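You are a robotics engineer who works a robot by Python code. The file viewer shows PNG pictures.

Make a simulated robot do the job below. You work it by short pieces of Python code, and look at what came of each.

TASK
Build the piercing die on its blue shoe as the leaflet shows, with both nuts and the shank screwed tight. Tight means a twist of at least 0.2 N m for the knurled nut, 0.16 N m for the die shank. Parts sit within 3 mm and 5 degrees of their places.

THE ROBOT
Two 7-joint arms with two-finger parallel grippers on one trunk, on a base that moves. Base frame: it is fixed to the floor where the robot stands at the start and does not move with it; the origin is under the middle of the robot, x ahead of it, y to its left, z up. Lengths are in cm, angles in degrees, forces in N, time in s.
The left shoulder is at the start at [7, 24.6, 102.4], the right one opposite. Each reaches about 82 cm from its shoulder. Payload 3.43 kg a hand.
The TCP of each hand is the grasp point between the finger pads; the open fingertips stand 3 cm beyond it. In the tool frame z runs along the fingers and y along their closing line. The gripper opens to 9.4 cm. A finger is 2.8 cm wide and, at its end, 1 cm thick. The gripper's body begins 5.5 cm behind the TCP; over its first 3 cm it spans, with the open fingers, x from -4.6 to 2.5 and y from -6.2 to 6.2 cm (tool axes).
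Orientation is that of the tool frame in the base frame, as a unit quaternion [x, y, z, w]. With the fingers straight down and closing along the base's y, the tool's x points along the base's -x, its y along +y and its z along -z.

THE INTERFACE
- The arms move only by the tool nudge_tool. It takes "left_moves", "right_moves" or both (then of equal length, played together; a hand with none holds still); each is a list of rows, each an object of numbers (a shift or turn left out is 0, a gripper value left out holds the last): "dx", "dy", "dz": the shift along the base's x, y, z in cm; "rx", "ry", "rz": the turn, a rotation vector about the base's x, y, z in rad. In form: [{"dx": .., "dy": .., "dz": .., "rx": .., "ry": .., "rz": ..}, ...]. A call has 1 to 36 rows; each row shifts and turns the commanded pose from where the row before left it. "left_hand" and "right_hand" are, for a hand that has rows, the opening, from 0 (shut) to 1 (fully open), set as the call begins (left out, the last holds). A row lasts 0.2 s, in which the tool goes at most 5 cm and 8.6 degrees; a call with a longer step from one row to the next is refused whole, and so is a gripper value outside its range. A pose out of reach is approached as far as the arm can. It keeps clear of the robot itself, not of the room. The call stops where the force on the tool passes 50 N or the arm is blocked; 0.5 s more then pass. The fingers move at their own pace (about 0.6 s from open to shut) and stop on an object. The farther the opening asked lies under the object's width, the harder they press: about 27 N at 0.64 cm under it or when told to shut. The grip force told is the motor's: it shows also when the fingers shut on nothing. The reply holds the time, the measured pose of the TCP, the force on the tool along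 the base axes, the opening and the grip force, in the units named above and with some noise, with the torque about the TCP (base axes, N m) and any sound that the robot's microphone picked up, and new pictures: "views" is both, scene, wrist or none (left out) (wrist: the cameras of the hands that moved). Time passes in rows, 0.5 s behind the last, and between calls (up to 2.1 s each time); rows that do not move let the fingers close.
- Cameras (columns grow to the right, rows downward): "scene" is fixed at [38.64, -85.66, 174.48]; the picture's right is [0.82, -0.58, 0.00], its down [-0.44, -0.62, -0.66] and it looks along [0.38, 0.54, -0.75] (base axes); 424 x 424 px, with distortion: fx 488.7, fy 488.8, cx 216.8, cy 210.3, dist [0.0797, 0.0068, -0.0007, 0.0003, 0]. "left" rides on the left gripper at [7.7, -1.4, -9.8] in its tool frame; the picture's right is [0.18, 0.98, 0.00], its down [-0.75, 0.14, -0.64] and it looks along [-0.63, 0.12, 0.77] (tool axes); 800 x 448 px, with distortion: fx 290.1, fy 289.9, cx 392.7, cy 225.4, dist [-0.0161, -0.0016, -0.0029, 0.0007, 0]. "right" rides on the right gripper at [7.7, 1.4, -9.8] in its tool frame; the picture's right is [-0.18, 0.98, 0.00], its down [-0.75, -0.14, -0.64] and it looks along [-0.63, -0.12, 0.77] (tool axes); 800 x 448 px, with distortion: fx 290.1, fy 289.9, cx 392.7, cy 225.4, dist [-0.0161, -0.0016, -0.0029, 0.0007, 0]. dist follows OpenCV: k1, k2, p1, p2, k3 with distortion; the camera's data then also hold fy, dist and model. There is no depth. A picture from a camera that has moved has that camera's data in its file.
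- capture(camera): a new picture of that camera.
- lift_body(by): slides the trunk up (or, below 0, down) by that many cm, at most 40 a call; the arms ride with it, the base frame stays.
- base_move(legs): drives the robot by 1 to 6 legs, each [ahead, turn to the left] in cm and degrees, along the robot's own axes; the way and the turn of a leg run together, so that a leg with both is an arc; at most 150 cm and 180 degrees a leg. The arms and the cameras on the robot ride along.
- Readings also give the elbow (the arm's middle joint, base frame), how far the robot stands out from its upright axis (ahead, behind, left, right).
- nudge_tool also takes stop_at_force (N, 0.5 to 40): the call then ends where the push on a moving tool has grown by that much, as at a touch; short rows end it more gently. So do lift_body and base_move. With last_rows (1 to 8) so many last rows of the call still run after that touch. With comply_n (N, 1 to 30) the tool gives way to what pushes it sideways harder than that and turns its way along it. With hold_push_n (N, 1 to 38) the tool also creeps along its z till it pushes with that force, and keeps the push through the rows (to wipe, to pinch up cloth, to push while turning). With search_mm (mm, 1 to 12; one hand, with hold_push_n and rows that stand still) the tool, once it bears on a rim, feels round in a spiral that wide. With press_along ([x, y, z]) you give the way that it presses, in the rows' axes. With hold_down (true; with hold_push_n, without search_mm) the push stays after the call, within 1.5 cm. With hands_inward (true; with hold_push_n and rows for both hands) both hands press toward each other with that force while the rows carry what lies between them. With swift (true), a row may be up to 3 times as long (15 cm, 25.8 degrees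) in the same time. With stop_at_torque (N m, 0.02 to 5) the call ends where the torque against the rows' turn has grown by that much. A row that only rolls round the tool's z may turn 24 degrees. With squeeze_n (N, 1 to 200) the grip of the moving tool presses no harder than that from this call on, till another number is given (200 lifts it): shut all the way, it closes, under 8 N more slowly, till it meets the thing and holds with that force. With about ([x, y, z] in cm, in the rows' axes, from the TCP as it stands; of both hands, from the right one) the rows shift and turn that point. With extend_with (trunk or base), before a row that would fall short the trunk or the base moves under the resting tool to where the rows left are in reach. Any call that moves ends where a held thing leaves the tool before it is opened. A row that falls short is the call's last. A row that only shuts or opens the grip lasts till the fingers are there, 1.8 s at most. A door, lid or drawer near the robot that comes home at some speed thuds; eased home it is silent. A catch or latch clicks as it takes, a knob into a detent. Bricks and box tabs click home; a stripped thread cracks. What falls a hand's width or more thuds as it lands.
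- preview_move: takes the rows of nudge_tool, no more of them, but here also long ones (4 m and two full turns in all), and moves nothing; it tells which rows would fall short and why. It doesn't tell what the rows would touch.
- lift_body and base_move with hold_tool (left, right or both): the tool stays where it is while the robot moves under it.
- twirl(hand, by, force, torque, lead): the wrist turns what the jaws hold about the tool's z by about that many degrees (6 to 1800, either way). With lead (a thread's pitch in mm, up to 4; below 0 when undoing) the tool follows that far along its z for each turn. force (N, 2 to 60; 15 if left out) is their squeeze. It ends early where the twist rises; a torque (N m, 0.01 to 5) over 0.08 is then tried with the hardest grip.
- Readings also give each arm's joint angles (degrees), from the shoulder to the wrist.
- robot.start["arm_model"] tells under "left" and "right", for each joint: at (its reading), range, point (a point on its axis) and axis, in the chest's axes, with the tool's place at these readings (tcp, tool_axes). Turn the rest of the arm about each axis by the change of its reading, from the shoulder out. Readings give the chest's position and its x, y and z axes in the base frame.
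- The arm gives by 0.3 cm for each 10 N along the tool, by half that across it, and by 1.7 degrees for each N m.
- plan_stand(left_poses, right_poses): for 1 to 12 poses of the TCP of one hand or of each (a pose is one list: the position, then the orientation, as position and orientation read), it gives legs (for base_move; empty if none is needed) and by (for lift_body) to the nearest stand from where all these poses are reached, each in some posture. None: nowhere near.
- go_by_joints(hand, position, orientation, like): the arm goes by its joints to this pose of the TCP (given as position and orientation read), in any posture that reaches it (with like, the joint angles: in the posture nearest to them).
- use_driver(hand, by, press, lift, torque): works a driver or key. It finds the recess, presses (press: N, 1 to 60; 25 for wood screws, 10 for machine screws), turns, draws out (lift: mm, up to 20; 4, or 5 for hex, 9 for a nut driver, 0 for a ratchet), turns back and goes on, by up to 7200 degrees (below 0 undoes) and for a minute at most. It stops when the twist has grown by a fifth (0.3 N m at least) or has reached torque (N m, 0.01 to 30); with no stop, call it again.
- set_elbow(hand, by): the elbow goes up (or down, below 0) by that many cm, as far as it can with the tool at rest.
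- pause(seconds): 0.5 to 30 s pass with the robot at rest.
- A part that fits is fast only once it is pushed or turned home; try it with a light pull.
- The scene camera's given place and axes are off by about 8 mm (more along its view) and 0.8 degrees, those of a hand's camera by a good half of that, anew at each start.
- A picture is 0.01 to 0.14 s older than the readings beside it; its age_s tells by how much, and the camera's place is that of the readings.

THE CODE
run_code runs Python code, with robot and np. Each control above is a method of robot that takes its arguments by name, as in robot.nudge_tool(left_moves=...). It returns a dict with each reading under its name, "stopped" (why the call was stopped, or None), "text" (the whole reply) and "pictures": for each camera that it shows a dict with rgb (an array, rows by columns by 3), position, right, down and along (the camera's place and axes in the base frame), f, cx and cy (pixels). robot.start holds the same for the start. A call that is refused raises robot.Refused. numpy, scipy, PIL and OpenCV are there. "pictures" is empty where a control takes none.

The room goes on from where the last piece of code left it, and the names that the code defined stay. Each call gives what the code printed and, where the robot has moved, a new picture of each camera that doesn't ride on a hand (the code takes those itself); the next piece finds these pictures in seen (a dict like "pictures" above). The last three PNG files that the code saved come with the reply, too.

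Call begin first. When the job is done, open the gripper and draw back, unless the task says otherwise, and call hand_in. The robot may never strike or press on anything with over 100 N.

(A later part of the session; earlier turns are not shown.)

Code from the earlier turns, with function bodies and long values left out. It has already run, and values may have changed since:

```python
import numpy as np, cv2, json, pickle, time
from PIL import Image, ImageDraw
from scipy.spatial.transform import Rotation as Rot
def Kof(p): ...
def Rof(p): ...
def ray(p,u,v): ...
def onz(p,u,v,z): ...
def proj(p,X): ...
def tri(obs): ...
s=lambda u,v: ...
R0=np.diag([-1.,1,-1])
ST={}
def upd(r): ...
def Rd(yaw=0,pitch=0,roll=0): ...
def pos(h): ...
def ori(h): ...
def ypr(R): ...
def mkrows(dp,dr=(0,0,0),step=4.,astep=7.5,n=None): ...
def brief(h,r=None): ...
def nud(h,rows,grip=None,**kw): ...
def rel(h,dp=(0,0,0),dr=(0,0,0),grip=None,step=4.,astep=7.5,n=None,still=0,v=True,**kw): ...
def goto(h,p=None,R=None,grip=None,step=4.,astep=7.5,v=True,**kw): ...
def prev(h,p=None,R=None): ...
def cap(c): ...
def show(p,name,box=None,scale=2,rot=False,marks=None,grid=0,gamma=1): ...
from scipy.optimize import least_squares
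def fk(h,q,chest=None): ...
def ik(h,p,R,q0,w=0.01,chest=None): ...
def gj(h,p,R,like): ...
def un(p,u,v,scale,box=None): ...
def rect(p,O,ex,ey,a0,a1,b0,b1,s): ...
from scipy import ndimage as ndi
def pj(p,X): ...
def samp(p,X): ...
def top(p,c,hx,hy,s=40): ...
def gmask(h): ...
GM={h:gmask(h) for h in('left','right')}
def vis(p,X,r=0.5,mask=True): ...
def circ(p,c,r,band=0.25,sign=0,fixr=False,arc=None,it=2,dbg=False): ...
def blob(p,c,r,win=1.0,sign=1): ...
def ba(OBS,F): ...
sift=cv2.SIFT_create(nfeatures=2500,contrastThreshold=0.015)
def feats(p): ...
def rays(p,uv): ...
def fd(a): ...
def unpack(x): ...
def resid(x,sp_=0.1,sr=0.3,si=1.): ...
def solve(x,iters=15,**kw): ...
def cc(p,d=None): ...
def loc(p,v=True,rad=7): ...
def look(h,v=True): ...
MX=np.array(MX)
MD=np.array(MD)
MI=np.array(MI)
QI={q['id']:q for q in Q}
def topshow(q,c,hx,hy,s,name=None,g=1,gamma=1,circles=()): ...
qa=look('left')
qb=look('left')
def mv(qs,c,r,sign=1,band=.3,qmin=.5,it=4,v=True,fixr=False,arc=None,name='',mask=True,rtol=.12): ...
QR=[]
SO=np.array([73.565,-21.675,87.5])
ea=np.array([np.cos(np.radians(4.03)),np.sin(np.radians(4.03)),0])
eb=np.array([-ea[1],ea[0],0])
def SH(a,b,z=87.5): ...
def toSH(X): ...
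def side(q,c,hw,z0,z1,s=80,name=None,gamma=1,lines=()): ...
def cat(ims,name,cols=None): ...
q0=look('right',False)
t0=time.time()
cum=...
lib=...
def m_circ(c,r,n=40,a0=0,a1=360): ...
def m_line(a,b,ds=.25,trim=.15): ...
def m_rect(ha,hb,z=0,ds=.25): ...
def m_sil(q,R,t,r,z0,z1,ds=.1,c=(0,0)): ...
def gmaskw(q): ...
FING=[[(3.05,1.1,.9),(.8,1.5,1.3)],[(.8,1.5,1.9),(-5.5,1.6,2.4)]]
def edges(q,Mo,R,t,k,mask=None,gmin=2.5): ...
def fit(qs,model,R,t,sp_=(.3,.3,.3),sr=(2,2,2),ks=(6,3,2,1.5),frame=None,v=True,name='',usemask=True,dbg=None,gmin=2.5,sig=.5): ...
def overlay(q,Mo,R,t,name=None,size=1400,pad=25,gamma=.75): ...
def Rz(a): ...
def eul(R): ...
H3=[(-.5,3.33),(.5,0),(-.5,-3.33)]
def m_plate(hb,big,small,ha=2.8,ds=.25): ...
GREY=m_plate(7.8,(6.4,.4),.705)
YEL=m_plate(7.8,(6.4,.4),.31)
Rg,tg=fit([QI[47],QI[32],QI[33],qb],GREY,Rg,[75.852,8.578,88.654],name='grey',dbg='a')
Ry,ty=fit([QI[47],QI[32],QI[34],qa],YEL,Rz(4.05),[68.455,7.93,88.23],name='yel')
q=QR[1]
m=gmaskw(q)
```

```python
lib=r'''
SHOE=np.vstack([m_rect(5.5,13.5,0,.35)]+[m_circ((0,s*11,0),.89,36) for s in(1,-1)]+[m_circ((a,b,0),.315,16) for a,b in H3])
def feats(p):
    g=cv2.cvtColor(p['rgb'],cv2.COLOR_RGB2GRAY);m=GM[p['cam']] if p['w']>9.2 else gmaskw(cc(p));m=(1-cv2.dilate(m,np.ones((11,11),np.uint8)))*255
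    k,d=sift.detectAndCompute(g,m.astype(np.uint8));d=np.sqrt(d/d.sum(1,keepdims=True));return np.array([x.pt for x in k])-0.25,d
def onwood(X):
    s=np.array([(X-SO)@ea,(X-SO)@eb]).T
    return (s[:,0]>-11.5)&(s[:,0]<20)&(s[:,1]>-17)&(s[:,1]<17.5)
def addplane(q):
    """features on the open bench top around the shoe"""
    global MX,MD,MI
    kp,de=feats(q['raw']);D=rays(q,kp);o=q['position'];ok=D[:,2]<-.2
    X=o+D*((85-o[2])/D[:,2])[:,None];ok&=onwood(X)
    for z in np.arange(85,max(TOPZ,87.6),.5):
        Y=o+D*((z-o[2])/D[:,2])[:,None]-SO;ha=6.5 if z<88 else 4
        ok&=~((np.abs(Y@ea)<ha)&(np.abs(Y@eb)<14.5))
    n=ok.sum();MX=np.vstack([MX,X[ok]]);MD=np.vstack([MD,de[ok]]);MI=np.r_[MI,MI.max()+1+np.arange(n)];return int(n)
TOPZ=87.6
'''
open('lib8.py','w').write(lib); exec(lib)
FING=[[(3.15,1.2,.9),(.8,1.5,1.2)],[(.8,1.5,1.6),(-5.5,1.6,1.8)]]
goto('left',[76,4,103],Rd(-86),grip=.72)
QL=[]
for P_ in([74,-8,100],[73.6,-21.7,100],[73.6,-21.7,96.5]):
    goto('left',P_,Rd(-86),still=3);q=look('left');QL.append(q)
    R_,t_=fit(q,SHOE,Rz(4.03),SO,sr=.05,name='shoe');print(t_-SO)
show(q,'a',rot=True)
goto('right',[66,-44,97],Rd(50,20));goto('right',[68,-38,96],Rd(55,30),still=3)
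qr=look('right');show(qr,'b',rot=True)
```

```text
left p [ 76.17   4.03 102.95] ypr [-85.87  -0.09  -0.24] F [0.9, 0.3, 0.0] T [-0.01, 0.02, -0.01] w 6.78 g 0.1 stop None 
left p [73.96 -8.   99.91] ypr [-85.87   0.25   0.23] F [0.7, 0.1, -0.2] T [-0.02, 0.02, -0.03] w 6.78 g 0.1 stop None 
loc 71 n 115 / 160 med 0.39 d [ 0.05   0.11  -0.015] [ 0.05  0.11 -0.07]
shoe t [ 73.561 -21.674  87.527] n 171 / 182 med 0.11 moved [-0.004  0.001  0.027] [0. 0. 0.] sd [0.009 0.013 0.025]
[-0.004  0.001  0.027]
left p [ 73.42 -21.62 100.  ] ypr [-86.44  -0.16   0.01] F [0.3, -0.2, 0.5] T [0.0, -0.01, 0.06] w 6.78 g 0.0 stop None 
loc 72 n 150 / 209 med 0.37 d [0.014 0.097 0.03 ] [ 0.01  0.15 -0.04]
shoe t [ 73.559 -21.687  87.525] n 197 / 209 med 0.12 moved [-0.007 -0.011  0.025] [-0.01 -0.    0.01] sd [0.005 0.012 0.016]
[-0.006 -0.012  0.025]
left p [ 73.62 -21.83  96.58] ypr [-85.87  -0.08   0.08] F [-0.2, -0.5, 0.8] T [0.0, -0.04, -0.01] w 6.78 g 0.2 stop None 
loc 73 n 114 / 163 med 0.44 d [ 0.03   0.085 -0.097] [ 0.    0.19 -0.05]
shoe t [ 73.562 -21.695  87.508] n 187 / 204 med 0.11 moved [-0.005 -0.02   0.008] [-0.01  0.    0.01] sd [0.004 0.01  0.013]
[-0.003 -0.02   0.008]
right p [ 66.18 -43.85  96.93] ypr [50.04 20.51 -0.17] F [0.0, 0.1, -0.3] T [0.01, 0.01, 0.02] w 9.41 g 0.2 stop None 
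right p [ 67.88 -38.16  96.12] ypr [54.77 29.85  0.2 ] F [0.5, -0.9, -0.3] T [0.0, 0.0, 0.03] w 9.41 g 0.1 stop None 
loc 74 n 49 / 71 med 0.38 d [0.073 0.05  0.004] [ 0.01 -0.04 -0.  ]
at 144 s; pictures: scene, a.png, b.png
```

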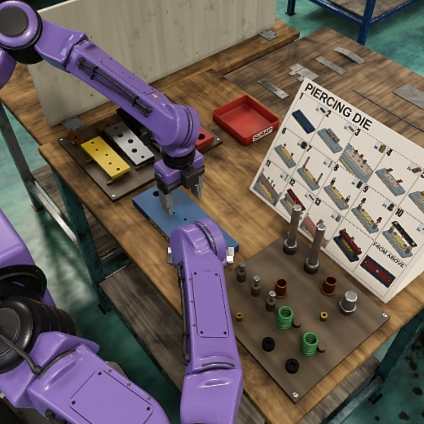

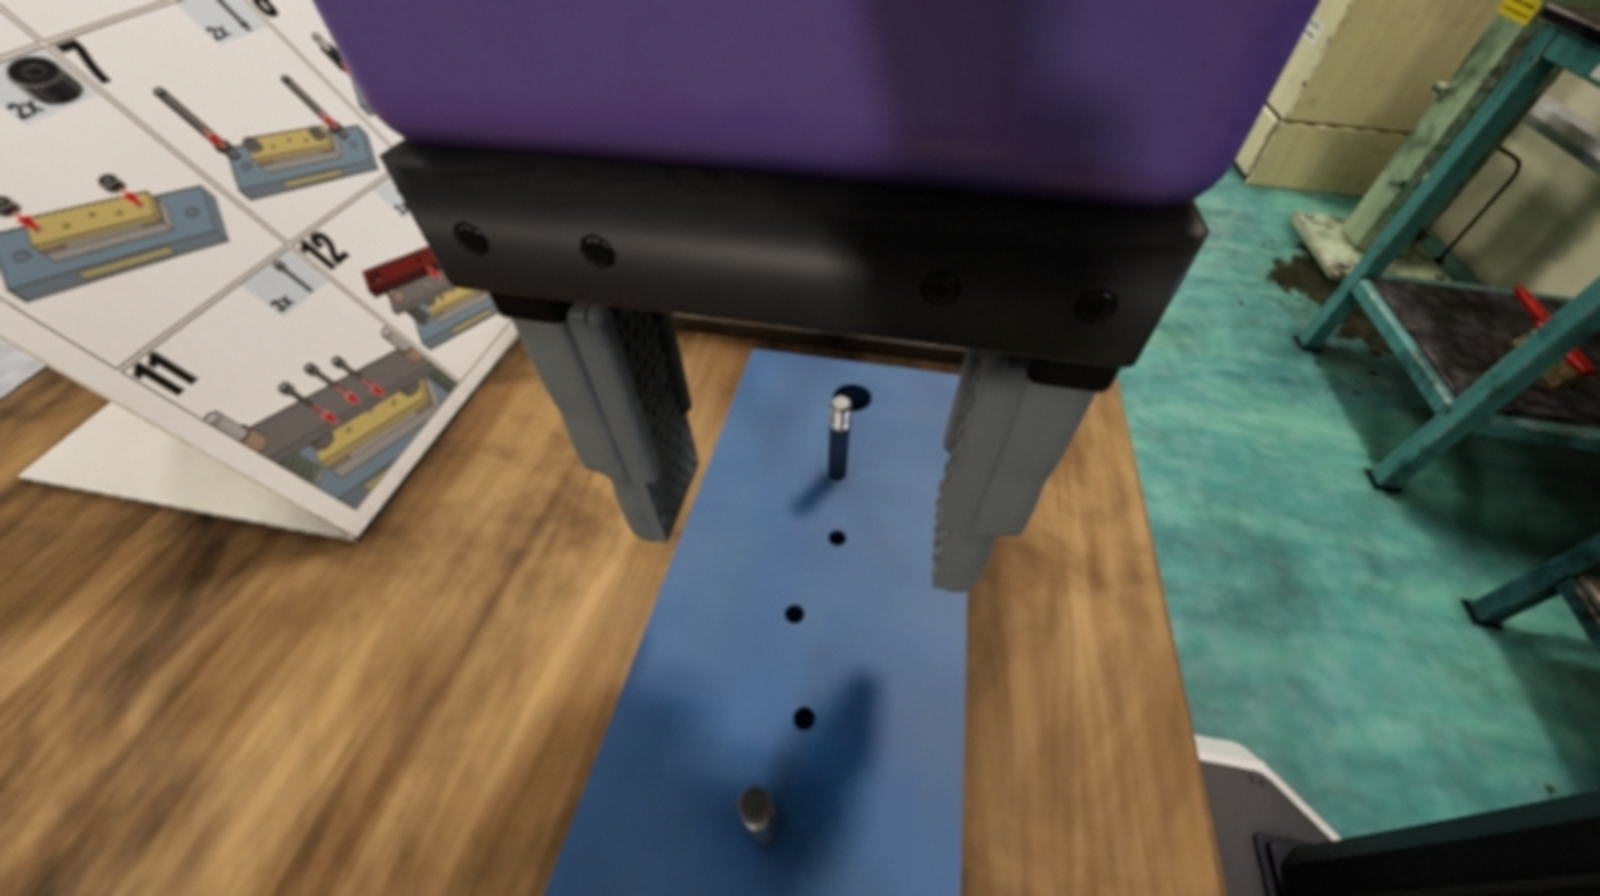

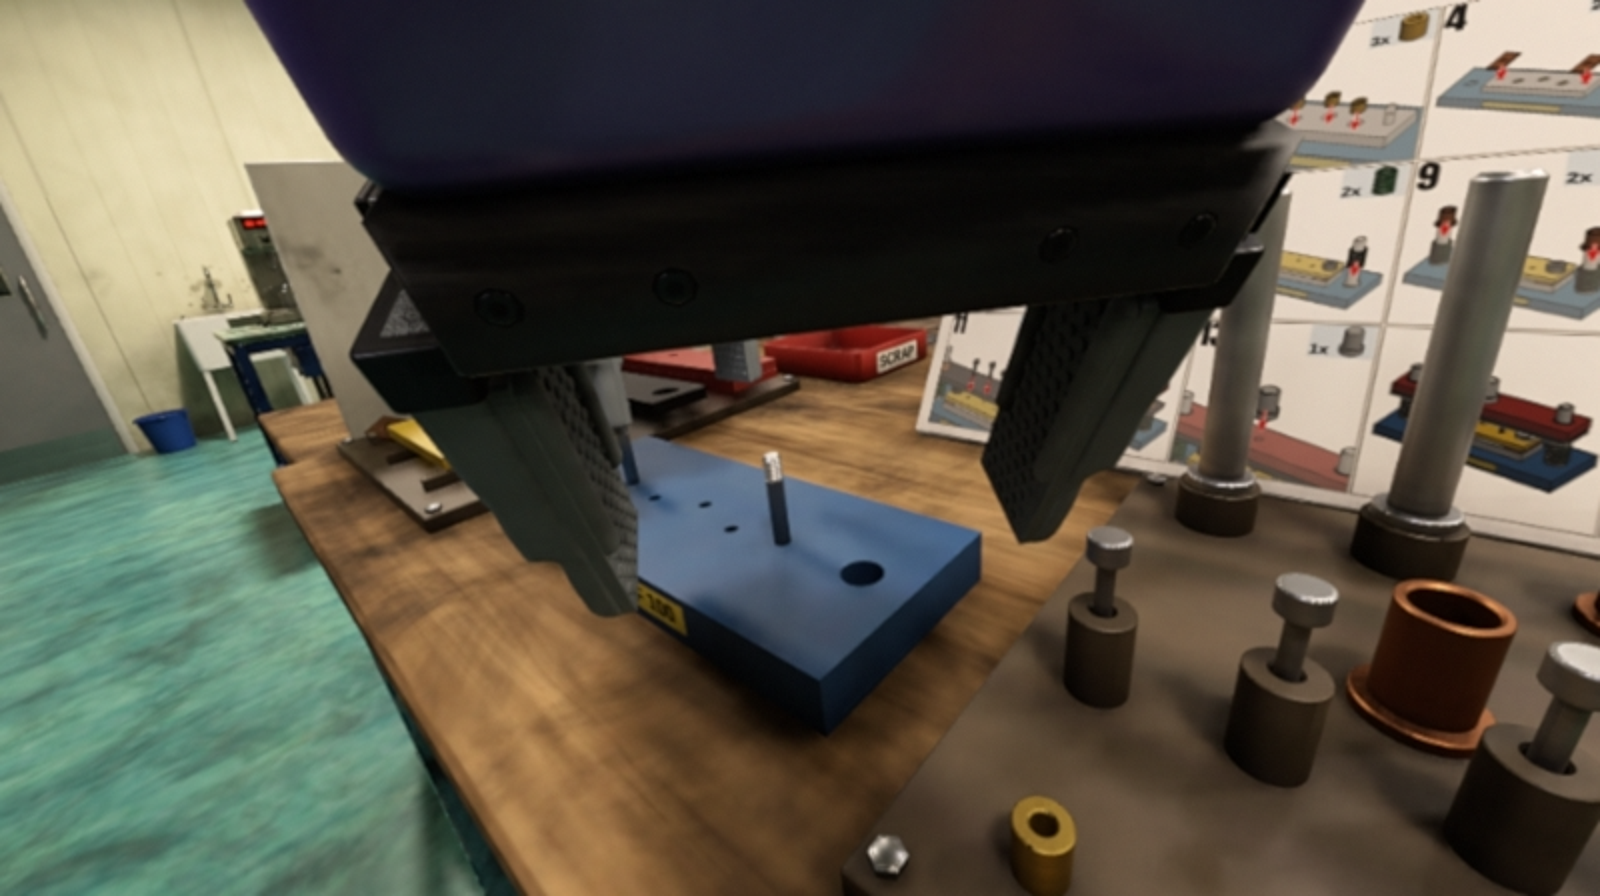

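```python
print([addplane(q) for q in QL+QR])
lib=r'''
def servo(h,p,R,tol=.07,atol=.35,n=4,v=True,zt=None):
    for i in range(n+1):
        q=look(h,False);dp=np.array(p)-q['T'];dr=Rot.from_matrix(R@q['Rt'].T).as_rotvec()
        if (np.linalg.norm(dp[:2])<tol and abs(dp[2])<(zt or 2*tol) and np.degrees(np.linalg.norm(dr))<atol) or i==n: break
        rel(h,dp,dr,step=2,still=2,v=False)
    if v: print('servo',h,i,'err',dp,np.degrees(dr).round(2),'T',q['T'])
    return q
def fmean(h,s=.5):
    r=upd(robot.pause(seconds=s));return np.array(r[h+'_contact_force']),np.array(r[h+'_wrist_torque'])
def W(w): return float(np.clip(w/9.42,0,1))
'''
open('lib9.py','w').write(lib); exec(lib)
goto('right',[66,-46,103],Rd(50,15));goto('right',[68,-52,105],Rd(20,0))
Rg=Rz(4.0)@Rot.from_euler('x',6.3,degrees=True).as_matrix();Rt=Rg@Rz(-90)@R0;ng=Rg[:,2]
goto('left',[73.6,-21.7,100]);goto('left',tg+ng*9,Rt,grip=W(6.4))
q=servo('left',tg+ng*4.5,Rt)
R_,t_=fit(q,GREY,Rg,tg,sr=1,name='grey',dbg='a');print(eul(R_))
show(q,'b',rot=True)
```

```text
[153, 106, 100, 145, 95, 86, 102, 109]
right p [ 65.97 -45.81 103.02] ypr [50.17 15.53  0.09] F [0.3, -0.5, -0.3] T [0.02, -0.02, 0.02] w 9.41 g 0.0 stop None 
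right p [ 68.05 -52.1  105.  ] ypr [20.04 -0.36 -0.05] F [0.0, 1.1, -0.3] T [-0.02, -0.01, -0.01] w 9.41 g 0.2 stop None 
left p [ 73.56 -21.52  99.85] ypr [-85.87   0.01   0.16] F [0.7, -0.3, -0.1] T [-0.01, -0.01, 0.04] w 6.78 g 0.1 stop None 
left p [76.02  7.32 97.44] ypr [-86.12  -6.17  -0.28] F [-0.1, 0.9, -0.6] T [-0.03, -0.03, 0.06] w 6.41 g 0.1 stop None 
servo left 1 err [ 0.042  0.04  -0.033] [-0.32 -0.02  0.07] T [75.844  8.042 93.167]
grey t [75.803  8.492 88.595] n 273 / 291 med 0.18 moved [-0.054 -0.085 -0.056] [ 0.55 -0.3   0.08] sd [0.004 0.009 0.015]
[ 4.05 -0.31  6.85]
at 150 s; pictures: scene, a.png, b.png
```

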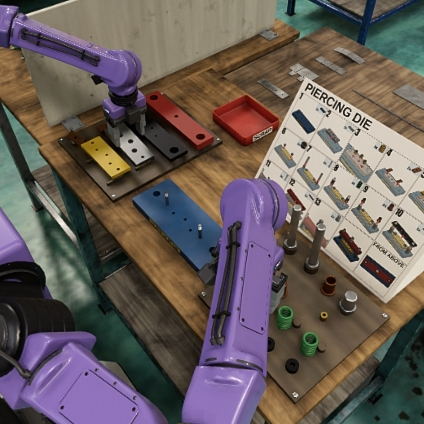

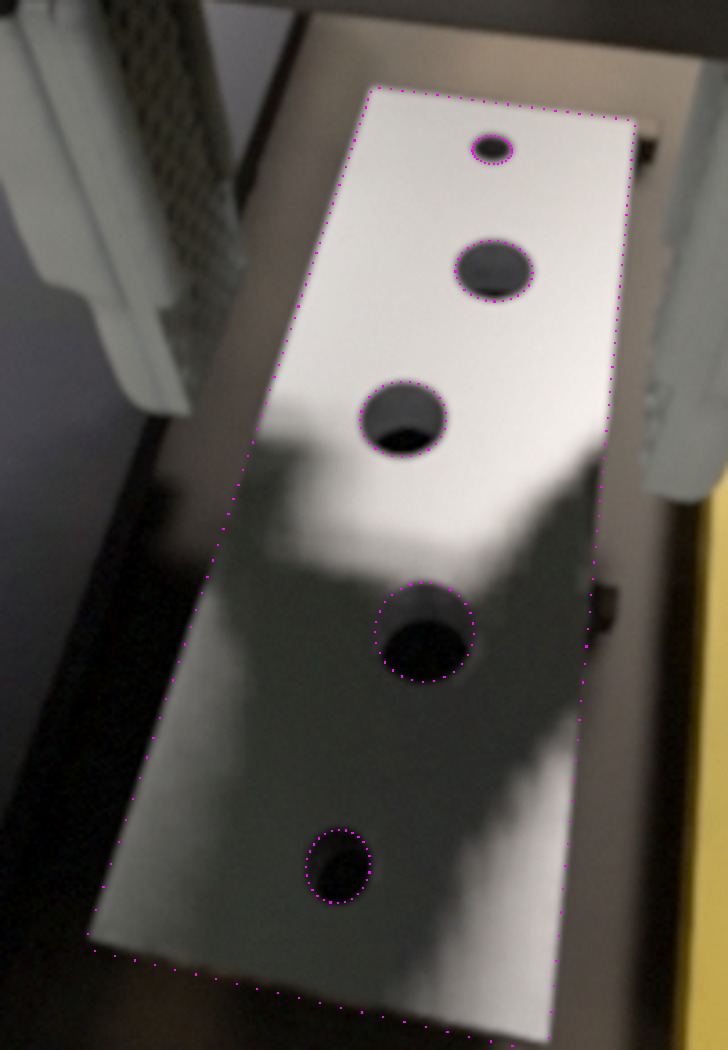

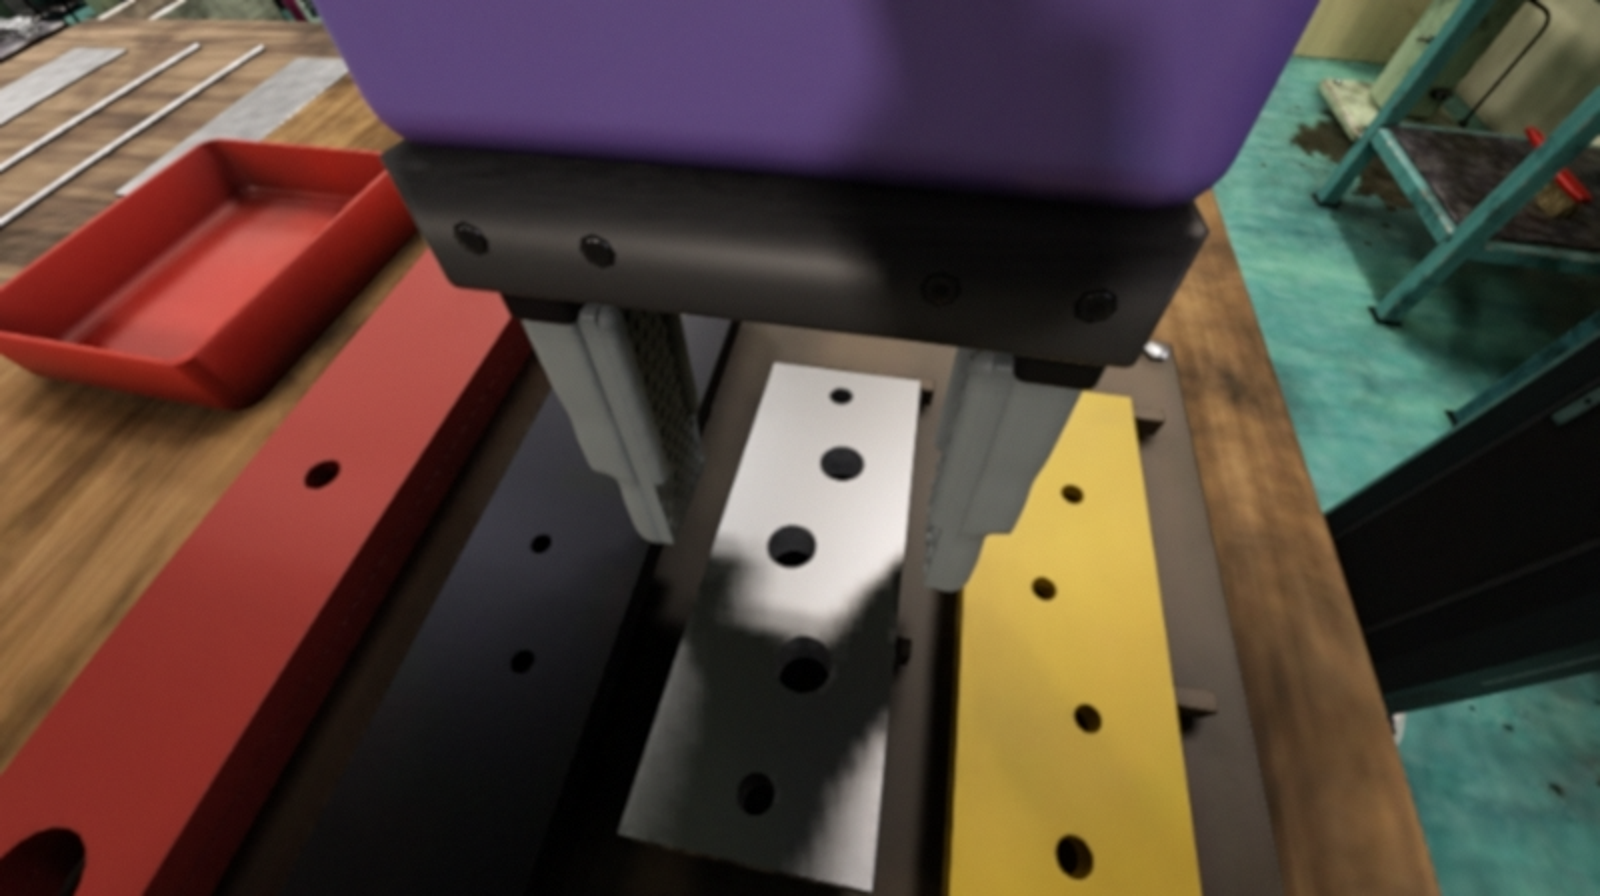

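```python
GREY=m_plate(7.7,(6.4,.4),.705);YEL=m_plate(7.7,(6.4,.4),.31)
R_,t_=fit(q,GREY,Rg,tg,sr=.5,name='grey');print(eul(R_))
r=rel('left',t_+ng*1.7-q['T'],step=.7,stop_at_force=6,still=1)
r=rel('left',grip=0,still=5);print(r['text'])
q=look('left');Rh,th=fit(q,GREY,q['Rt'].T@Rg,q['Rt'].T@(t_-q['T']),sr=1,frame='tool',name='inhand');print(eul(Rh))
r=rel('left',ng*1.5,step=.4,still=3);print(fmean('left'))
q=look('left');Rh,th=fit(q,GREY,Rh,th,sr=2,frame='tool',name='inhand',dbg='a');print(eul(Rh))
```

```text
grey t [75.802  8.5   88.613] n 281 / 301 med 0.12 moved [-0.055 -0.075 -0.04 ] [ 0.08 -0.25  0.04] sd [0.003 0.005 0.012]
[ 4.01 -0.25  6.38]
left p [75.78  8.3  90.48] ypr [-86.02  -6.81   0.07] F [0.2, -0.5, 0.3] T [0.0, 0.0, -0.02] w 6.41 g 0.0 stop None 
left p [75.81  8.3  90.45] ypr [-86.01  -6.81   0.24] F [-1.6, 0.5, 0.8] T [-0.18, 0.08, 0.06] w 5.56 g 26.8 stop None 
time: 153.7
left_position: [75.81, 8.3, 90.45]
left_orientation: [0.681, 0.73, 0.042, -0.042]
left_contact_force: [-1.6, 0.5, 0.8]
left_mean force: [0.36, -0.01, 0.58]
left_wrist_torque: [-0.18, 0.08, 0.06]
left_width: 5.56
left_finger_force: 26.8
left_joint angles: [116.9, 47.0, 47.6, 100.7, -56.1, -83.6, -20.0]
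left_elbow: [50.59, 23.58, 122.23]
right_position: [68.04, -52.08, 105.0]
right_orientation: [-0.175, 0.985, -0.002, -0.003]
right_contact_force: [0.1, 0.4, 0.4]
right_mean force: [-0.02, -0.06, 0.07]
right_wrist_torque: [0.0, -0.04, 0.01]
right_width: 9.41
right_finger_force: 0.1
right_joint angles: [130.3, 80.3, 64.8, 123.4, -33.9, -123.0, 68.9]
right_elbow: [43.59, -74.1, 118.25]
left joints allow a turn about the tool's z of: [160.0, -260.0]
trunk travel left (down, up): [-72.4, 11.6]
robot x, y, heading: [26.8, -22.03, 3.7]
stands out: [56.9, 27.2, 52.3, 59.7]
chest position: [26.52, -22.14, 114.48]
chest axes: [[0.998, 0.0639, -0.0001], [-0.0639, 0.998, 0.0001], [0.0001, -0.0001, 1.0]]
loc 77 n 12 / 16 med 0.36 d [-0.053  0.052  0.164] [-0.03  0.02 -0.06]
inhand t [-0.019  0.019  1.8  ] n 195 / 220 med 0.13 moved [0.046 0.041 0.044] [ 0.06 -0.72 -0.02] sd [0.004 0.004 0.009]
[ 89.93   0.67 179.62]
left p [75.82  8.18 91.9 ] ypr [-86.02  -6.49   0.06] F [0.4, -0.4, -10.4] T [-0.02, 0.01, -0.04] w 5.56 g 27.2 stop None 
(array([ 0.6, -0.1, -9.6]), array([-0.04, -0.03,  0.  ]))
loc 78 n 13 / 19 med 0.55 d [-0.103  0.071  0.025] [-0.08  0.08 -0.01]
inhand t [-0.016  0.02   1.804] n 185 / 219 med 0.15 moved [ 0.     0.003 -0.004] [-0.06 -0.1  -0.02] sd [0.004 0.004 0.01 ]
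[ 89.95   0.77 179.56]
at 156 s; pictures: scene, a.png
```

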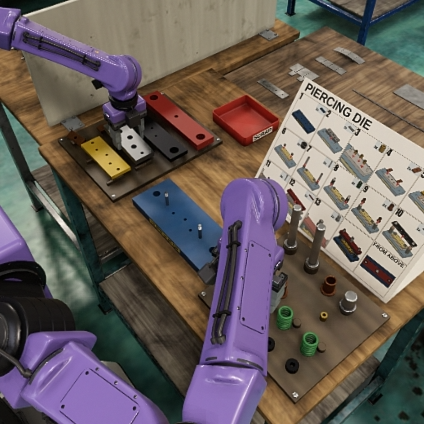

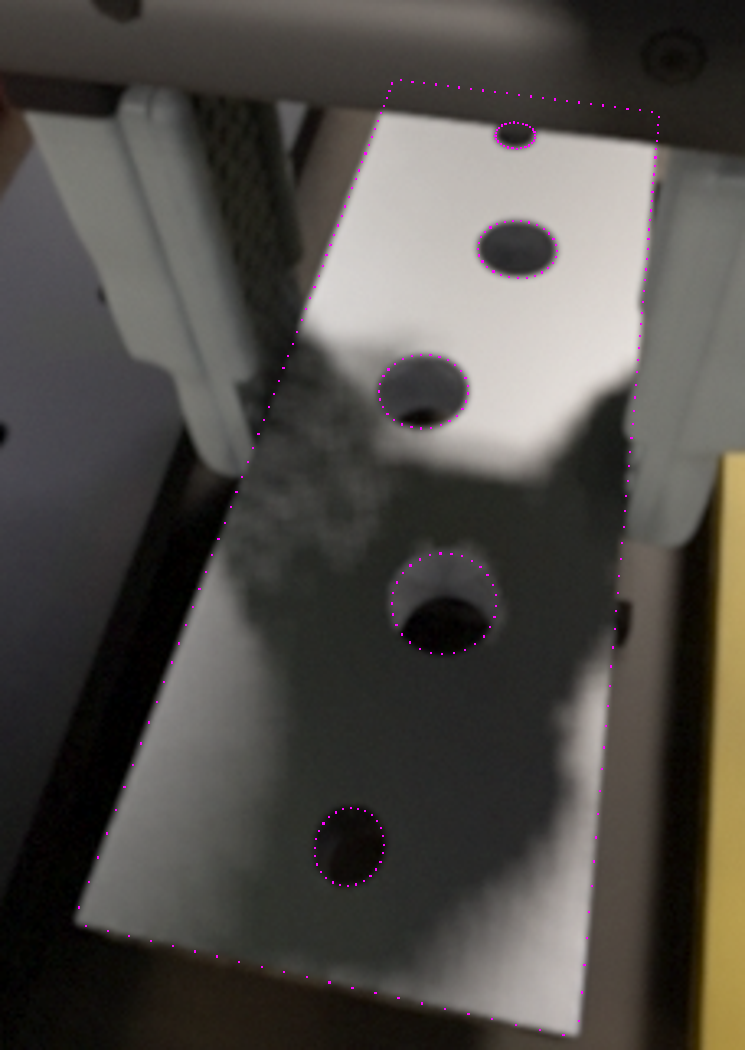

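```python
def toolfor(Ro,to,Rh,th): Rt=Ro@Rh.T;return np.array(to)-Rt@th,Rt
RS=Rz(4.03)
rel('left',[0,0,7],step=1.5)
T,Rt=toolfor(RS,SH(0,0,97),Rh,th)
goto('left',T,Rt,step=2.5,still=2)
q=look('left');Rh,th=fit(q,GREY,Rh,th,sr=1,frame='tool',name='inhand');print(eul(Rh))
T,Rt=toolfor(RS,SH(0,0,93.9),Rh,th)
q=servo('left',T,Rt,tol=.05,atol=.25,n=5)
Rh,th=fit(q,GREY,Rh,th,sr=1,frame='tool',name='inhand');print(eul(Rh))
for b in(6.4,-6.4):print(toSH(q['T']+q['Rt']@(th+Rh@[0,b,-1.6])))
show(q,'a',rot=True);print(fmean('left'))
```

```text
left p [75.74  8.18 99.04] ypr [-86.02  -6.49   0.06] F [-0.1, -0.3, -9.9] T [-0.04, -0.03, 0.01] w 5.56 g 27.0 stop None 
left p [ 73.64 -21.79  98.74] ypr [-85.87  -0.43  -0.71] F [-0.7, 0.4, -9.7] T [-0.03, 0.01, 0.02] w 5.56 g 27.2 stop None 
loc 79 n 366 / 479 med 0.39 d [-0.106  0.101  0.024] [ 0.08  0.15 -0.07]
inhand t [-0.037  0.021  1.845] n 178 / 219 med 0.2 moved [ 0.   -0.02 -0.04] [-0.28  0.09 -0.03] sd [0.004 0.005 0.012]
[ 89.98   0.68 179.28]
servo left 5 err [ 0.036  0.064 -0.047] [-0.04  0.1  -0.15] T [ 73.529 -21.725  95.792]
inhand t [-0.027  0.024  1.832] n 184 / 220 med 0.17 moved [0.003 0.009 0.012] [0.01 0.22 0.01] sd [0.004 0.005 0.011]
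[ 89.97   0.45 179.29]
[-0.055  6.35  92.364]
[-0.019 -6.449 92.355]
(array([  0.1,   0.6, -10. ]), array([-0.01,  0.05, -0.01]))
at 166 s; pictures: scene, a.png
```

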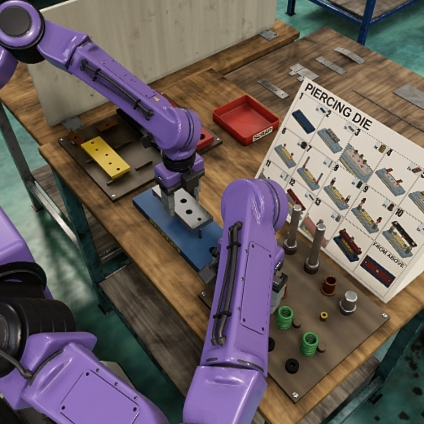

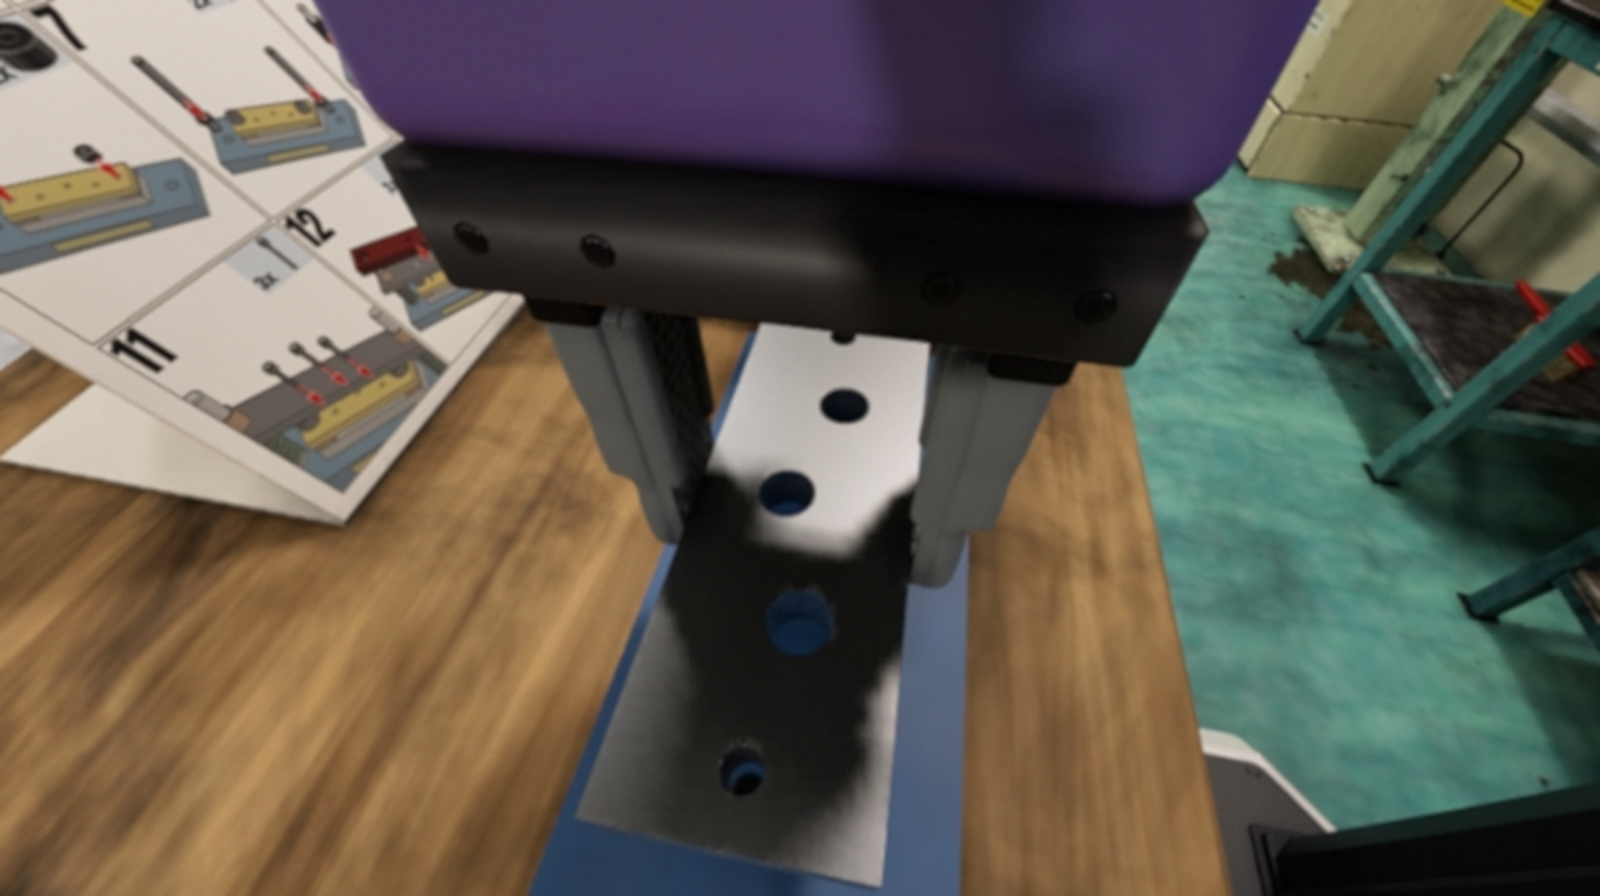

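```python
def where(h,Rh,th,pts,v=True):
    q=look(h,False);o=[toSH(q['T']+q['Rt']@(th+Rh@np.array(p))) for p in pts]
    if v:print('where',*o,eul(q['Rt']@Rh))
    return q,o
rows=mkrows(.037*ea+.05*eb+[0,0,-.2],n=1)+mkrows([0,0,-1.2],step=.1)
r=nud('left',rows,stop_at_force=4);brief('left',r)
q,o=where('left',Rh,th,[(0,6.4,-1.6),(0,-6.4,-1.6)]);print(fmean('left'))
```

```text
left p [ 73.56 -21.68  94.36] ypr [-85.95  -0.66  -0.46] F [-1.1, -1.8, -9.5] T [-0.09, 0.01, -0.02] w 5.56 g 27.0 stop None 
where [-0.017  6.398 90.948] [ 0.024 -6.402 90.952] [ 4.21  0.14 -0.02]
(array([ 0.9, -2.2, -8.9]), array([-0.08,  0.01, -0.04]))
at 169 s; pictures: scene
```

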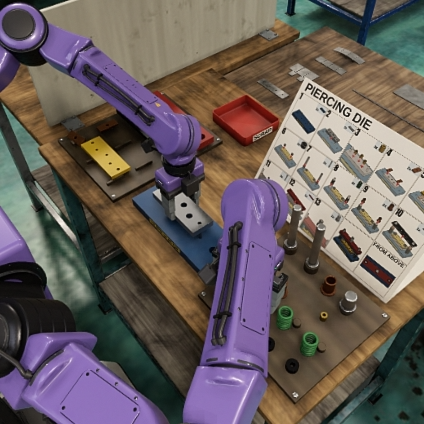

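```python
r=nud('left',mkrows([0,-.03,-.2],[0,0,np.radians(-.15)],n=1)+mkrows([0,0,-3.6],step=.15),stop_at_force=9);brief('left',r)
q,o=where('left',Rh,th,[(0,6.4,-1.6),(0,-6.4,-1.6)]);print(fmean('left'))
```

```text
left p [ 73.53 -21.66  90.94] ypr [-85.79  -0.65   0.02] F [-0.3, 0.1, -2.1] T [-0.14, -0.2, 0.02] w 5.56 g 26.9 stop None 
where [-0.012  6.387 87.452] [ 0.02  -6.413 87.496] [ 4.18 -0.29 -0.2 ]
(array([ 0.9, -1. , -0.4]), array([-0.12, -0.29, -0.02]))
at 175 s; pictures: scene
```

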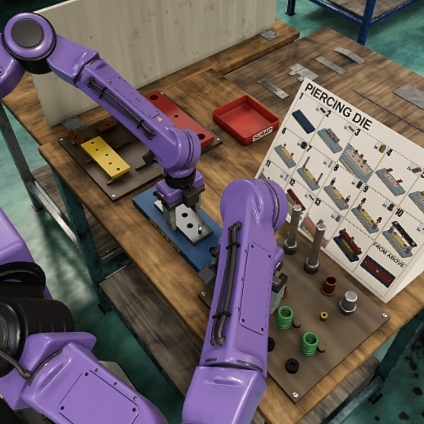

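```python
rel('left',grip=W(7.5),still=3)
rel('left',[0,0,5],step=1.5,still=2)
q=look('left');RG,TG=fit(q,GREY,RS,SH(0,0,89.1),sr=.5,name='grey');print(toSH(TG),eul(RG))
R_,t_=fit(q,SHOE[:128],RS,SO,sr=.05,name='shoe');print(t_-SO)
rel('left',[0,0,4])
goto('left',[73,4,99],Rd(-30),grip=1)
QSP=[]
for P_,y,pt in [([75,14,95],4,-10),([70,16,95],4,-15),([65,16,95],4,5),([66,12,95],50,0),([69,14,95],-35,-10)]:
    goto('left',P_,Rd(y,pt),still=3,v=False);QSP.append(look('left'))
cat([show(q,None,rot=True,scale=1) for q in QSP],'a',2)
cat([topshow(q,[70,19.5,87.6],8.5,4,40,gamma=.7) for q in QSP],'b')
```

```text
left p [ 73.5  -21.63  90.97] ypr [-85.79  -0.56   0.1 ] F [-0.2, 0.1, -0.6] T [0.03, 0.01, -0.02] w 7.48 g 0.1 stop None 
left p [ 73.58 -21.74  95.56] ypr [-85.71  -0.74  -0.38] F [0.1, -0.3, 0.2] T [-0.02, 0.03, 0.0] w 7.48 g 0.1 stop None 
loc 88 n 254 / 380 med 0.47 d [0.057 0.104 0.004] [-0.    0.07 -0.02]
grey t [ 73.578 -21.656  89.113] n 260 / 293 med 0.13 moved [0.014 0.018 0.013] [-0.03  0.1   0.14] sd [0.003 0.006 0.015]
[ 0.014  0.018 89.113] [ 4.17  0.1  -0.03]
shoe t [ 73.566 -21.675  87.5  ] n 31 / 32 med 0.06 moved [ 0.001 -0.    -0.   ] [ 0. -0.  0.] sd [0.06  0.3   0.294]
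[ 0.001  0.    -0.   ]
left p [ 73.51 -21.78  99.56] ypr [-85.71  -0.74  -0.38] F [1.3, 0.2, -0.1] T [0.0, -0.02, -0.02] w 7.48 g 0.1 stop None 
left p [73.14  4.01 99.03] ypr [-30.38  -0.08  -0.14] F [-0.9, -0.1, 0.3] T [-0.01, -0.02, 0.01] w 9.4 g 0.1 stop None 
loc 89 n 96 / 159 med 0.53 d [ 0.061 -0.036  0.127] [-0.01 -0.02  0.08]
loc 90 n 112 / 163 med 0.46 d [-0.066  0.011  0.153] [-0.06 -0.05 -0.03]
loc 91 n 48 / 80 med 0.48 d [-0.031  0.026  0.034] [-0.01 -0.03 -0.03]
loc 92 n 20 / 34 med 0.56 d [0.121 0.062 0.075] [ 0.12 -0.02 -0.02]
loc 93 n 49 / 83 med 0.52 d [ 0.058  0.081 -0.02 ] [0.01 0.05 0.04]
at 192 s; pictures: scene, a.png, b.png
```

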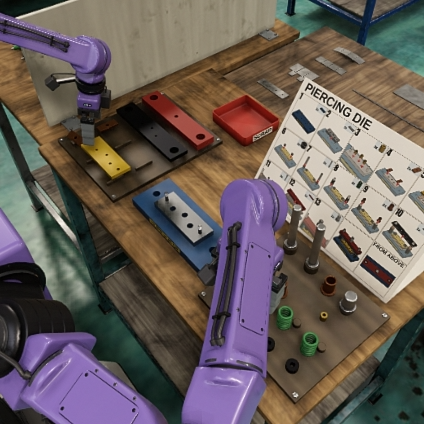

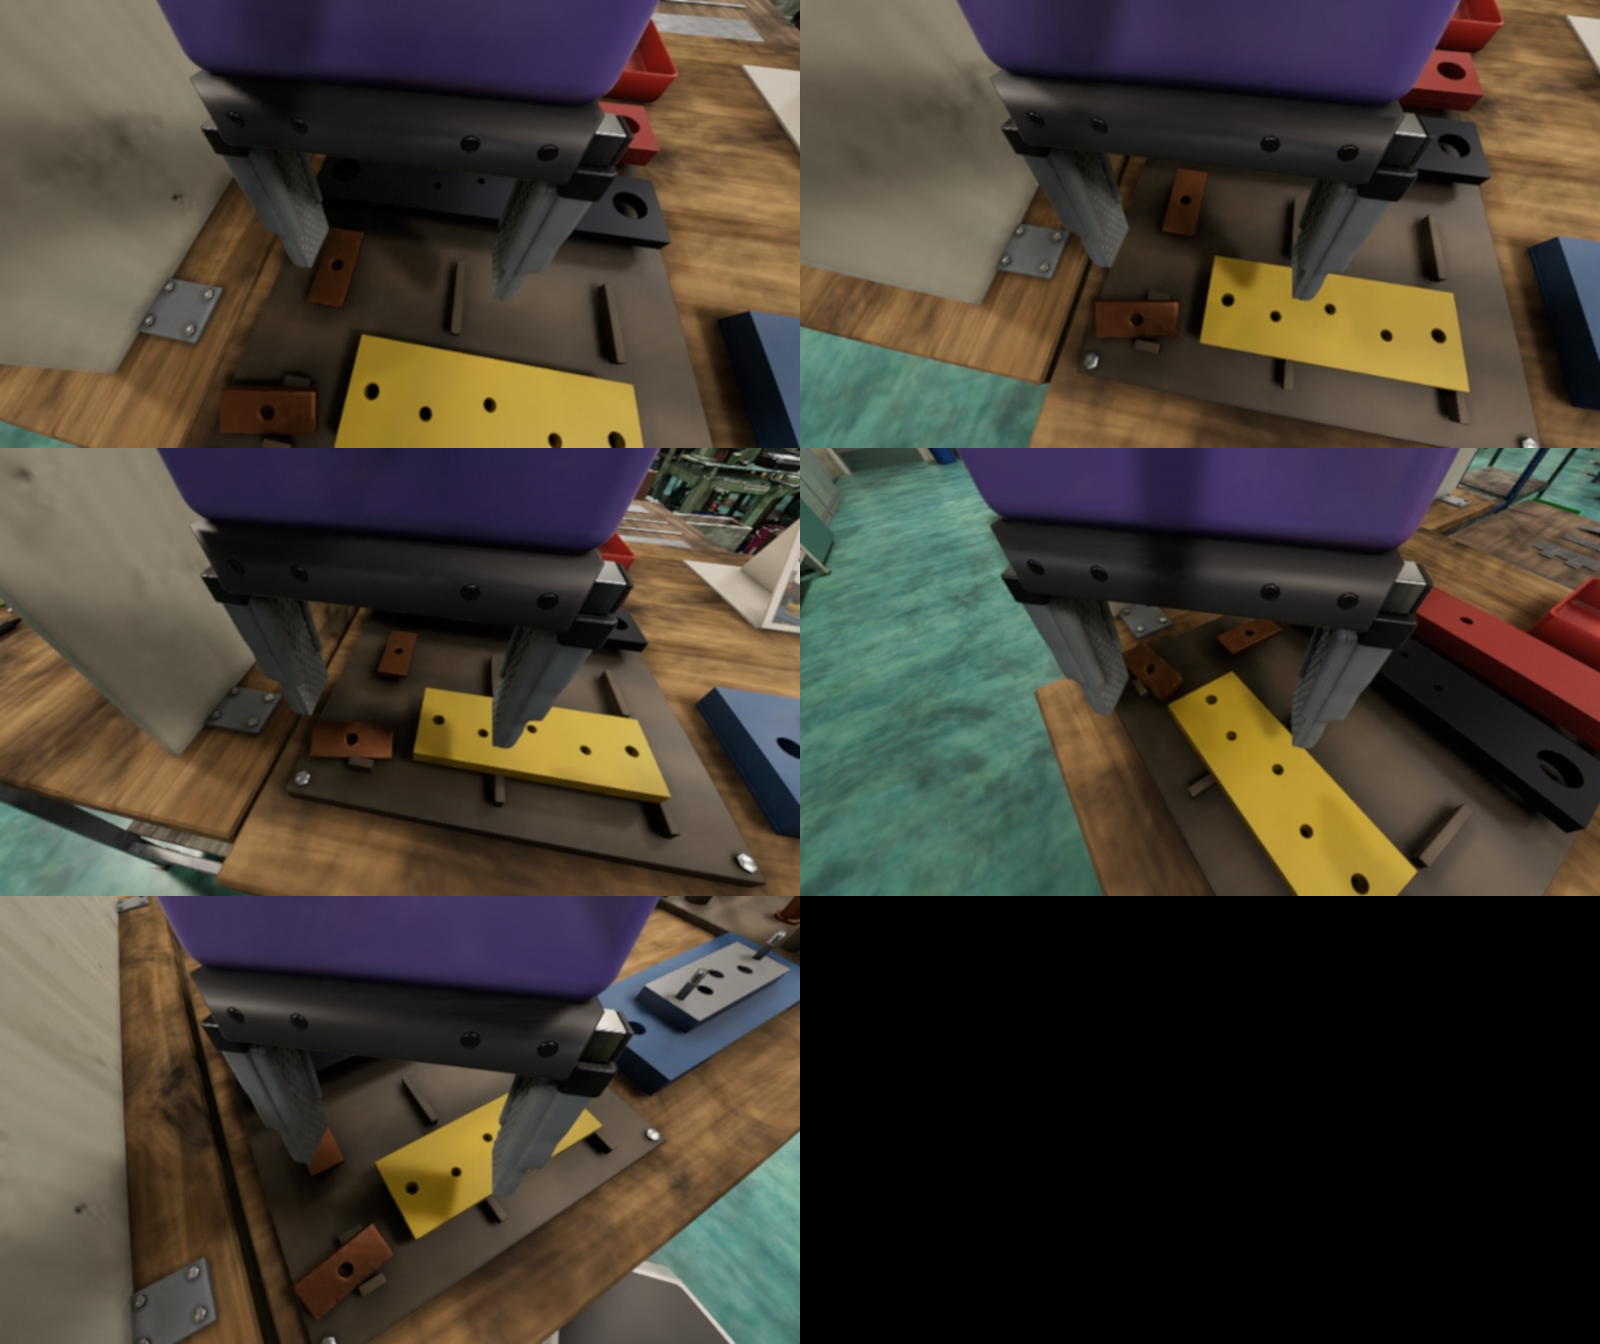

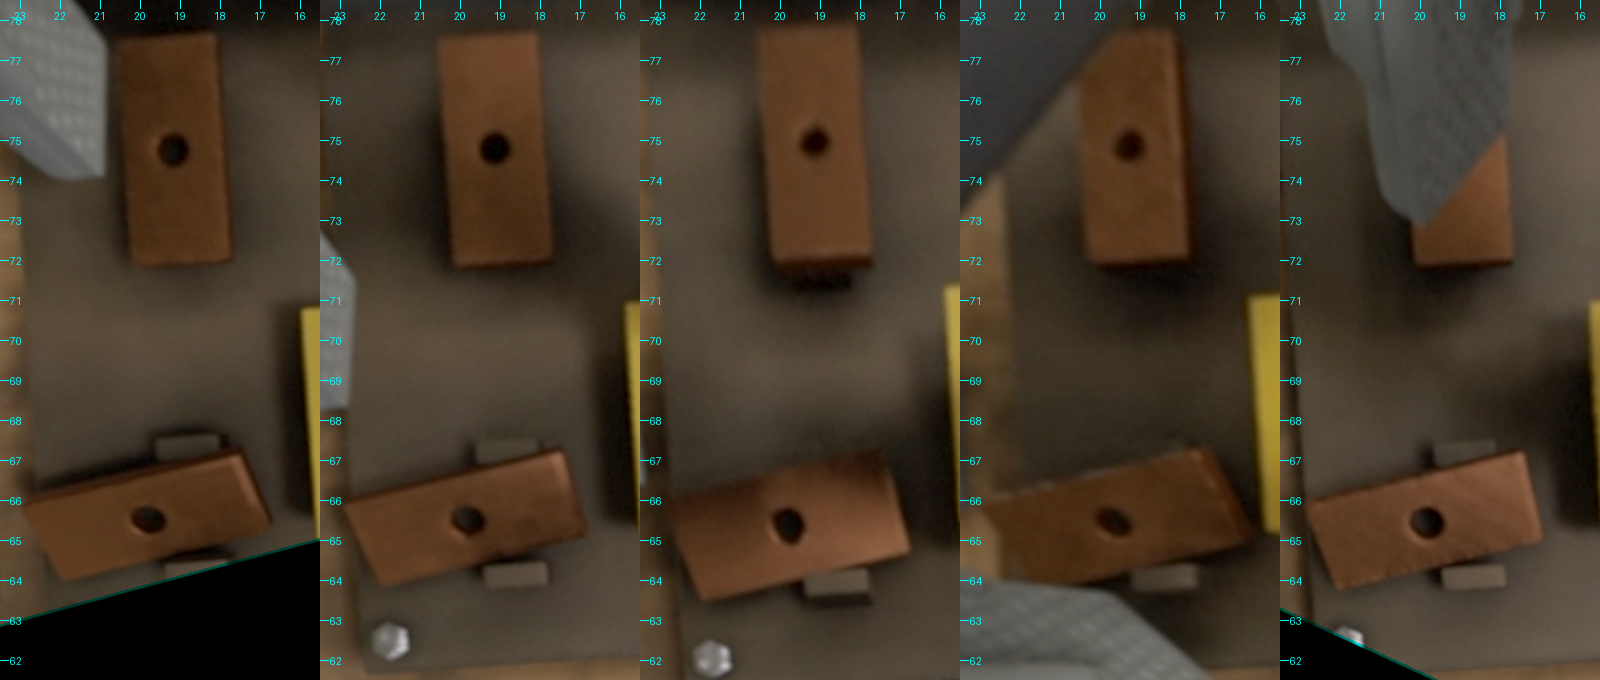

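```python
goto('left',[72,10,102],Rd(4,0))
QT=[]
for P_,y,pt in [([72,-46,98],4,-10),([68,-46,97],4,10),([72,-58,98],4,-10),([68,-58,97],4,10),([81,-60,100],4,-10),([78,-58,100],4,10),([74,-44,99],-30,-10),([76,-62,99],35,-10)]:
    goto('right',P_,Rd(y,pt),still=3,v=False);QT.append(look('right'))
cat([show(q,None,rot=True,scale=1) for q in QT],'a',2)
topshow(QI[15],[80,-53,87.4],14,16,40,'b')
```

```text
left p [ 71.97  10.01 101.86] ypr [ 4.24  0.11 -0.12] F [-0.2, -0.2, -0.6] T [0.02, 0.01, 0.0] w 9.4 g 0.2 stop None 
loc 94 n 133 / 197 med 0.41 d [-0.043  0.083 -0.031] [-0.01 -0.05 -0.06]
loc 95 n 72 / 112 med 0.53 d [-0.025  0.022 -0.037] [ 0.05 -0.02  0.03]
loc 96 n 101 / 160 med 0.54 d [-0.003  0.112 -0.096] [-0.01  0.07  0.05]
loc 97 n 69 / 121 med 0.55 d [ 0.05   0.14  -0.135] [-0.03  0.03 -0.07]
loc 98 n 61 / 92 med 0.48 d [ 0.123  0.085 -0.013] [ 0.   -0.04  0.01]
loc 99 n 65 / 88 med 0.38 d [-0.034  0.142 -0.042] [-0.04 -0.03  0.02]
loc 100 n 173 / 264 med 0.48 d [-0.031  0.161  0.021] [ 0.08 -0.02 -0.02]
loc 101 n 86 / 145 med 0.5 d [ 0.052  0.043 -0.105] [ 0.06 -0.03  0.05]
at 207 s; pictures: scene, a.png, b.png
```

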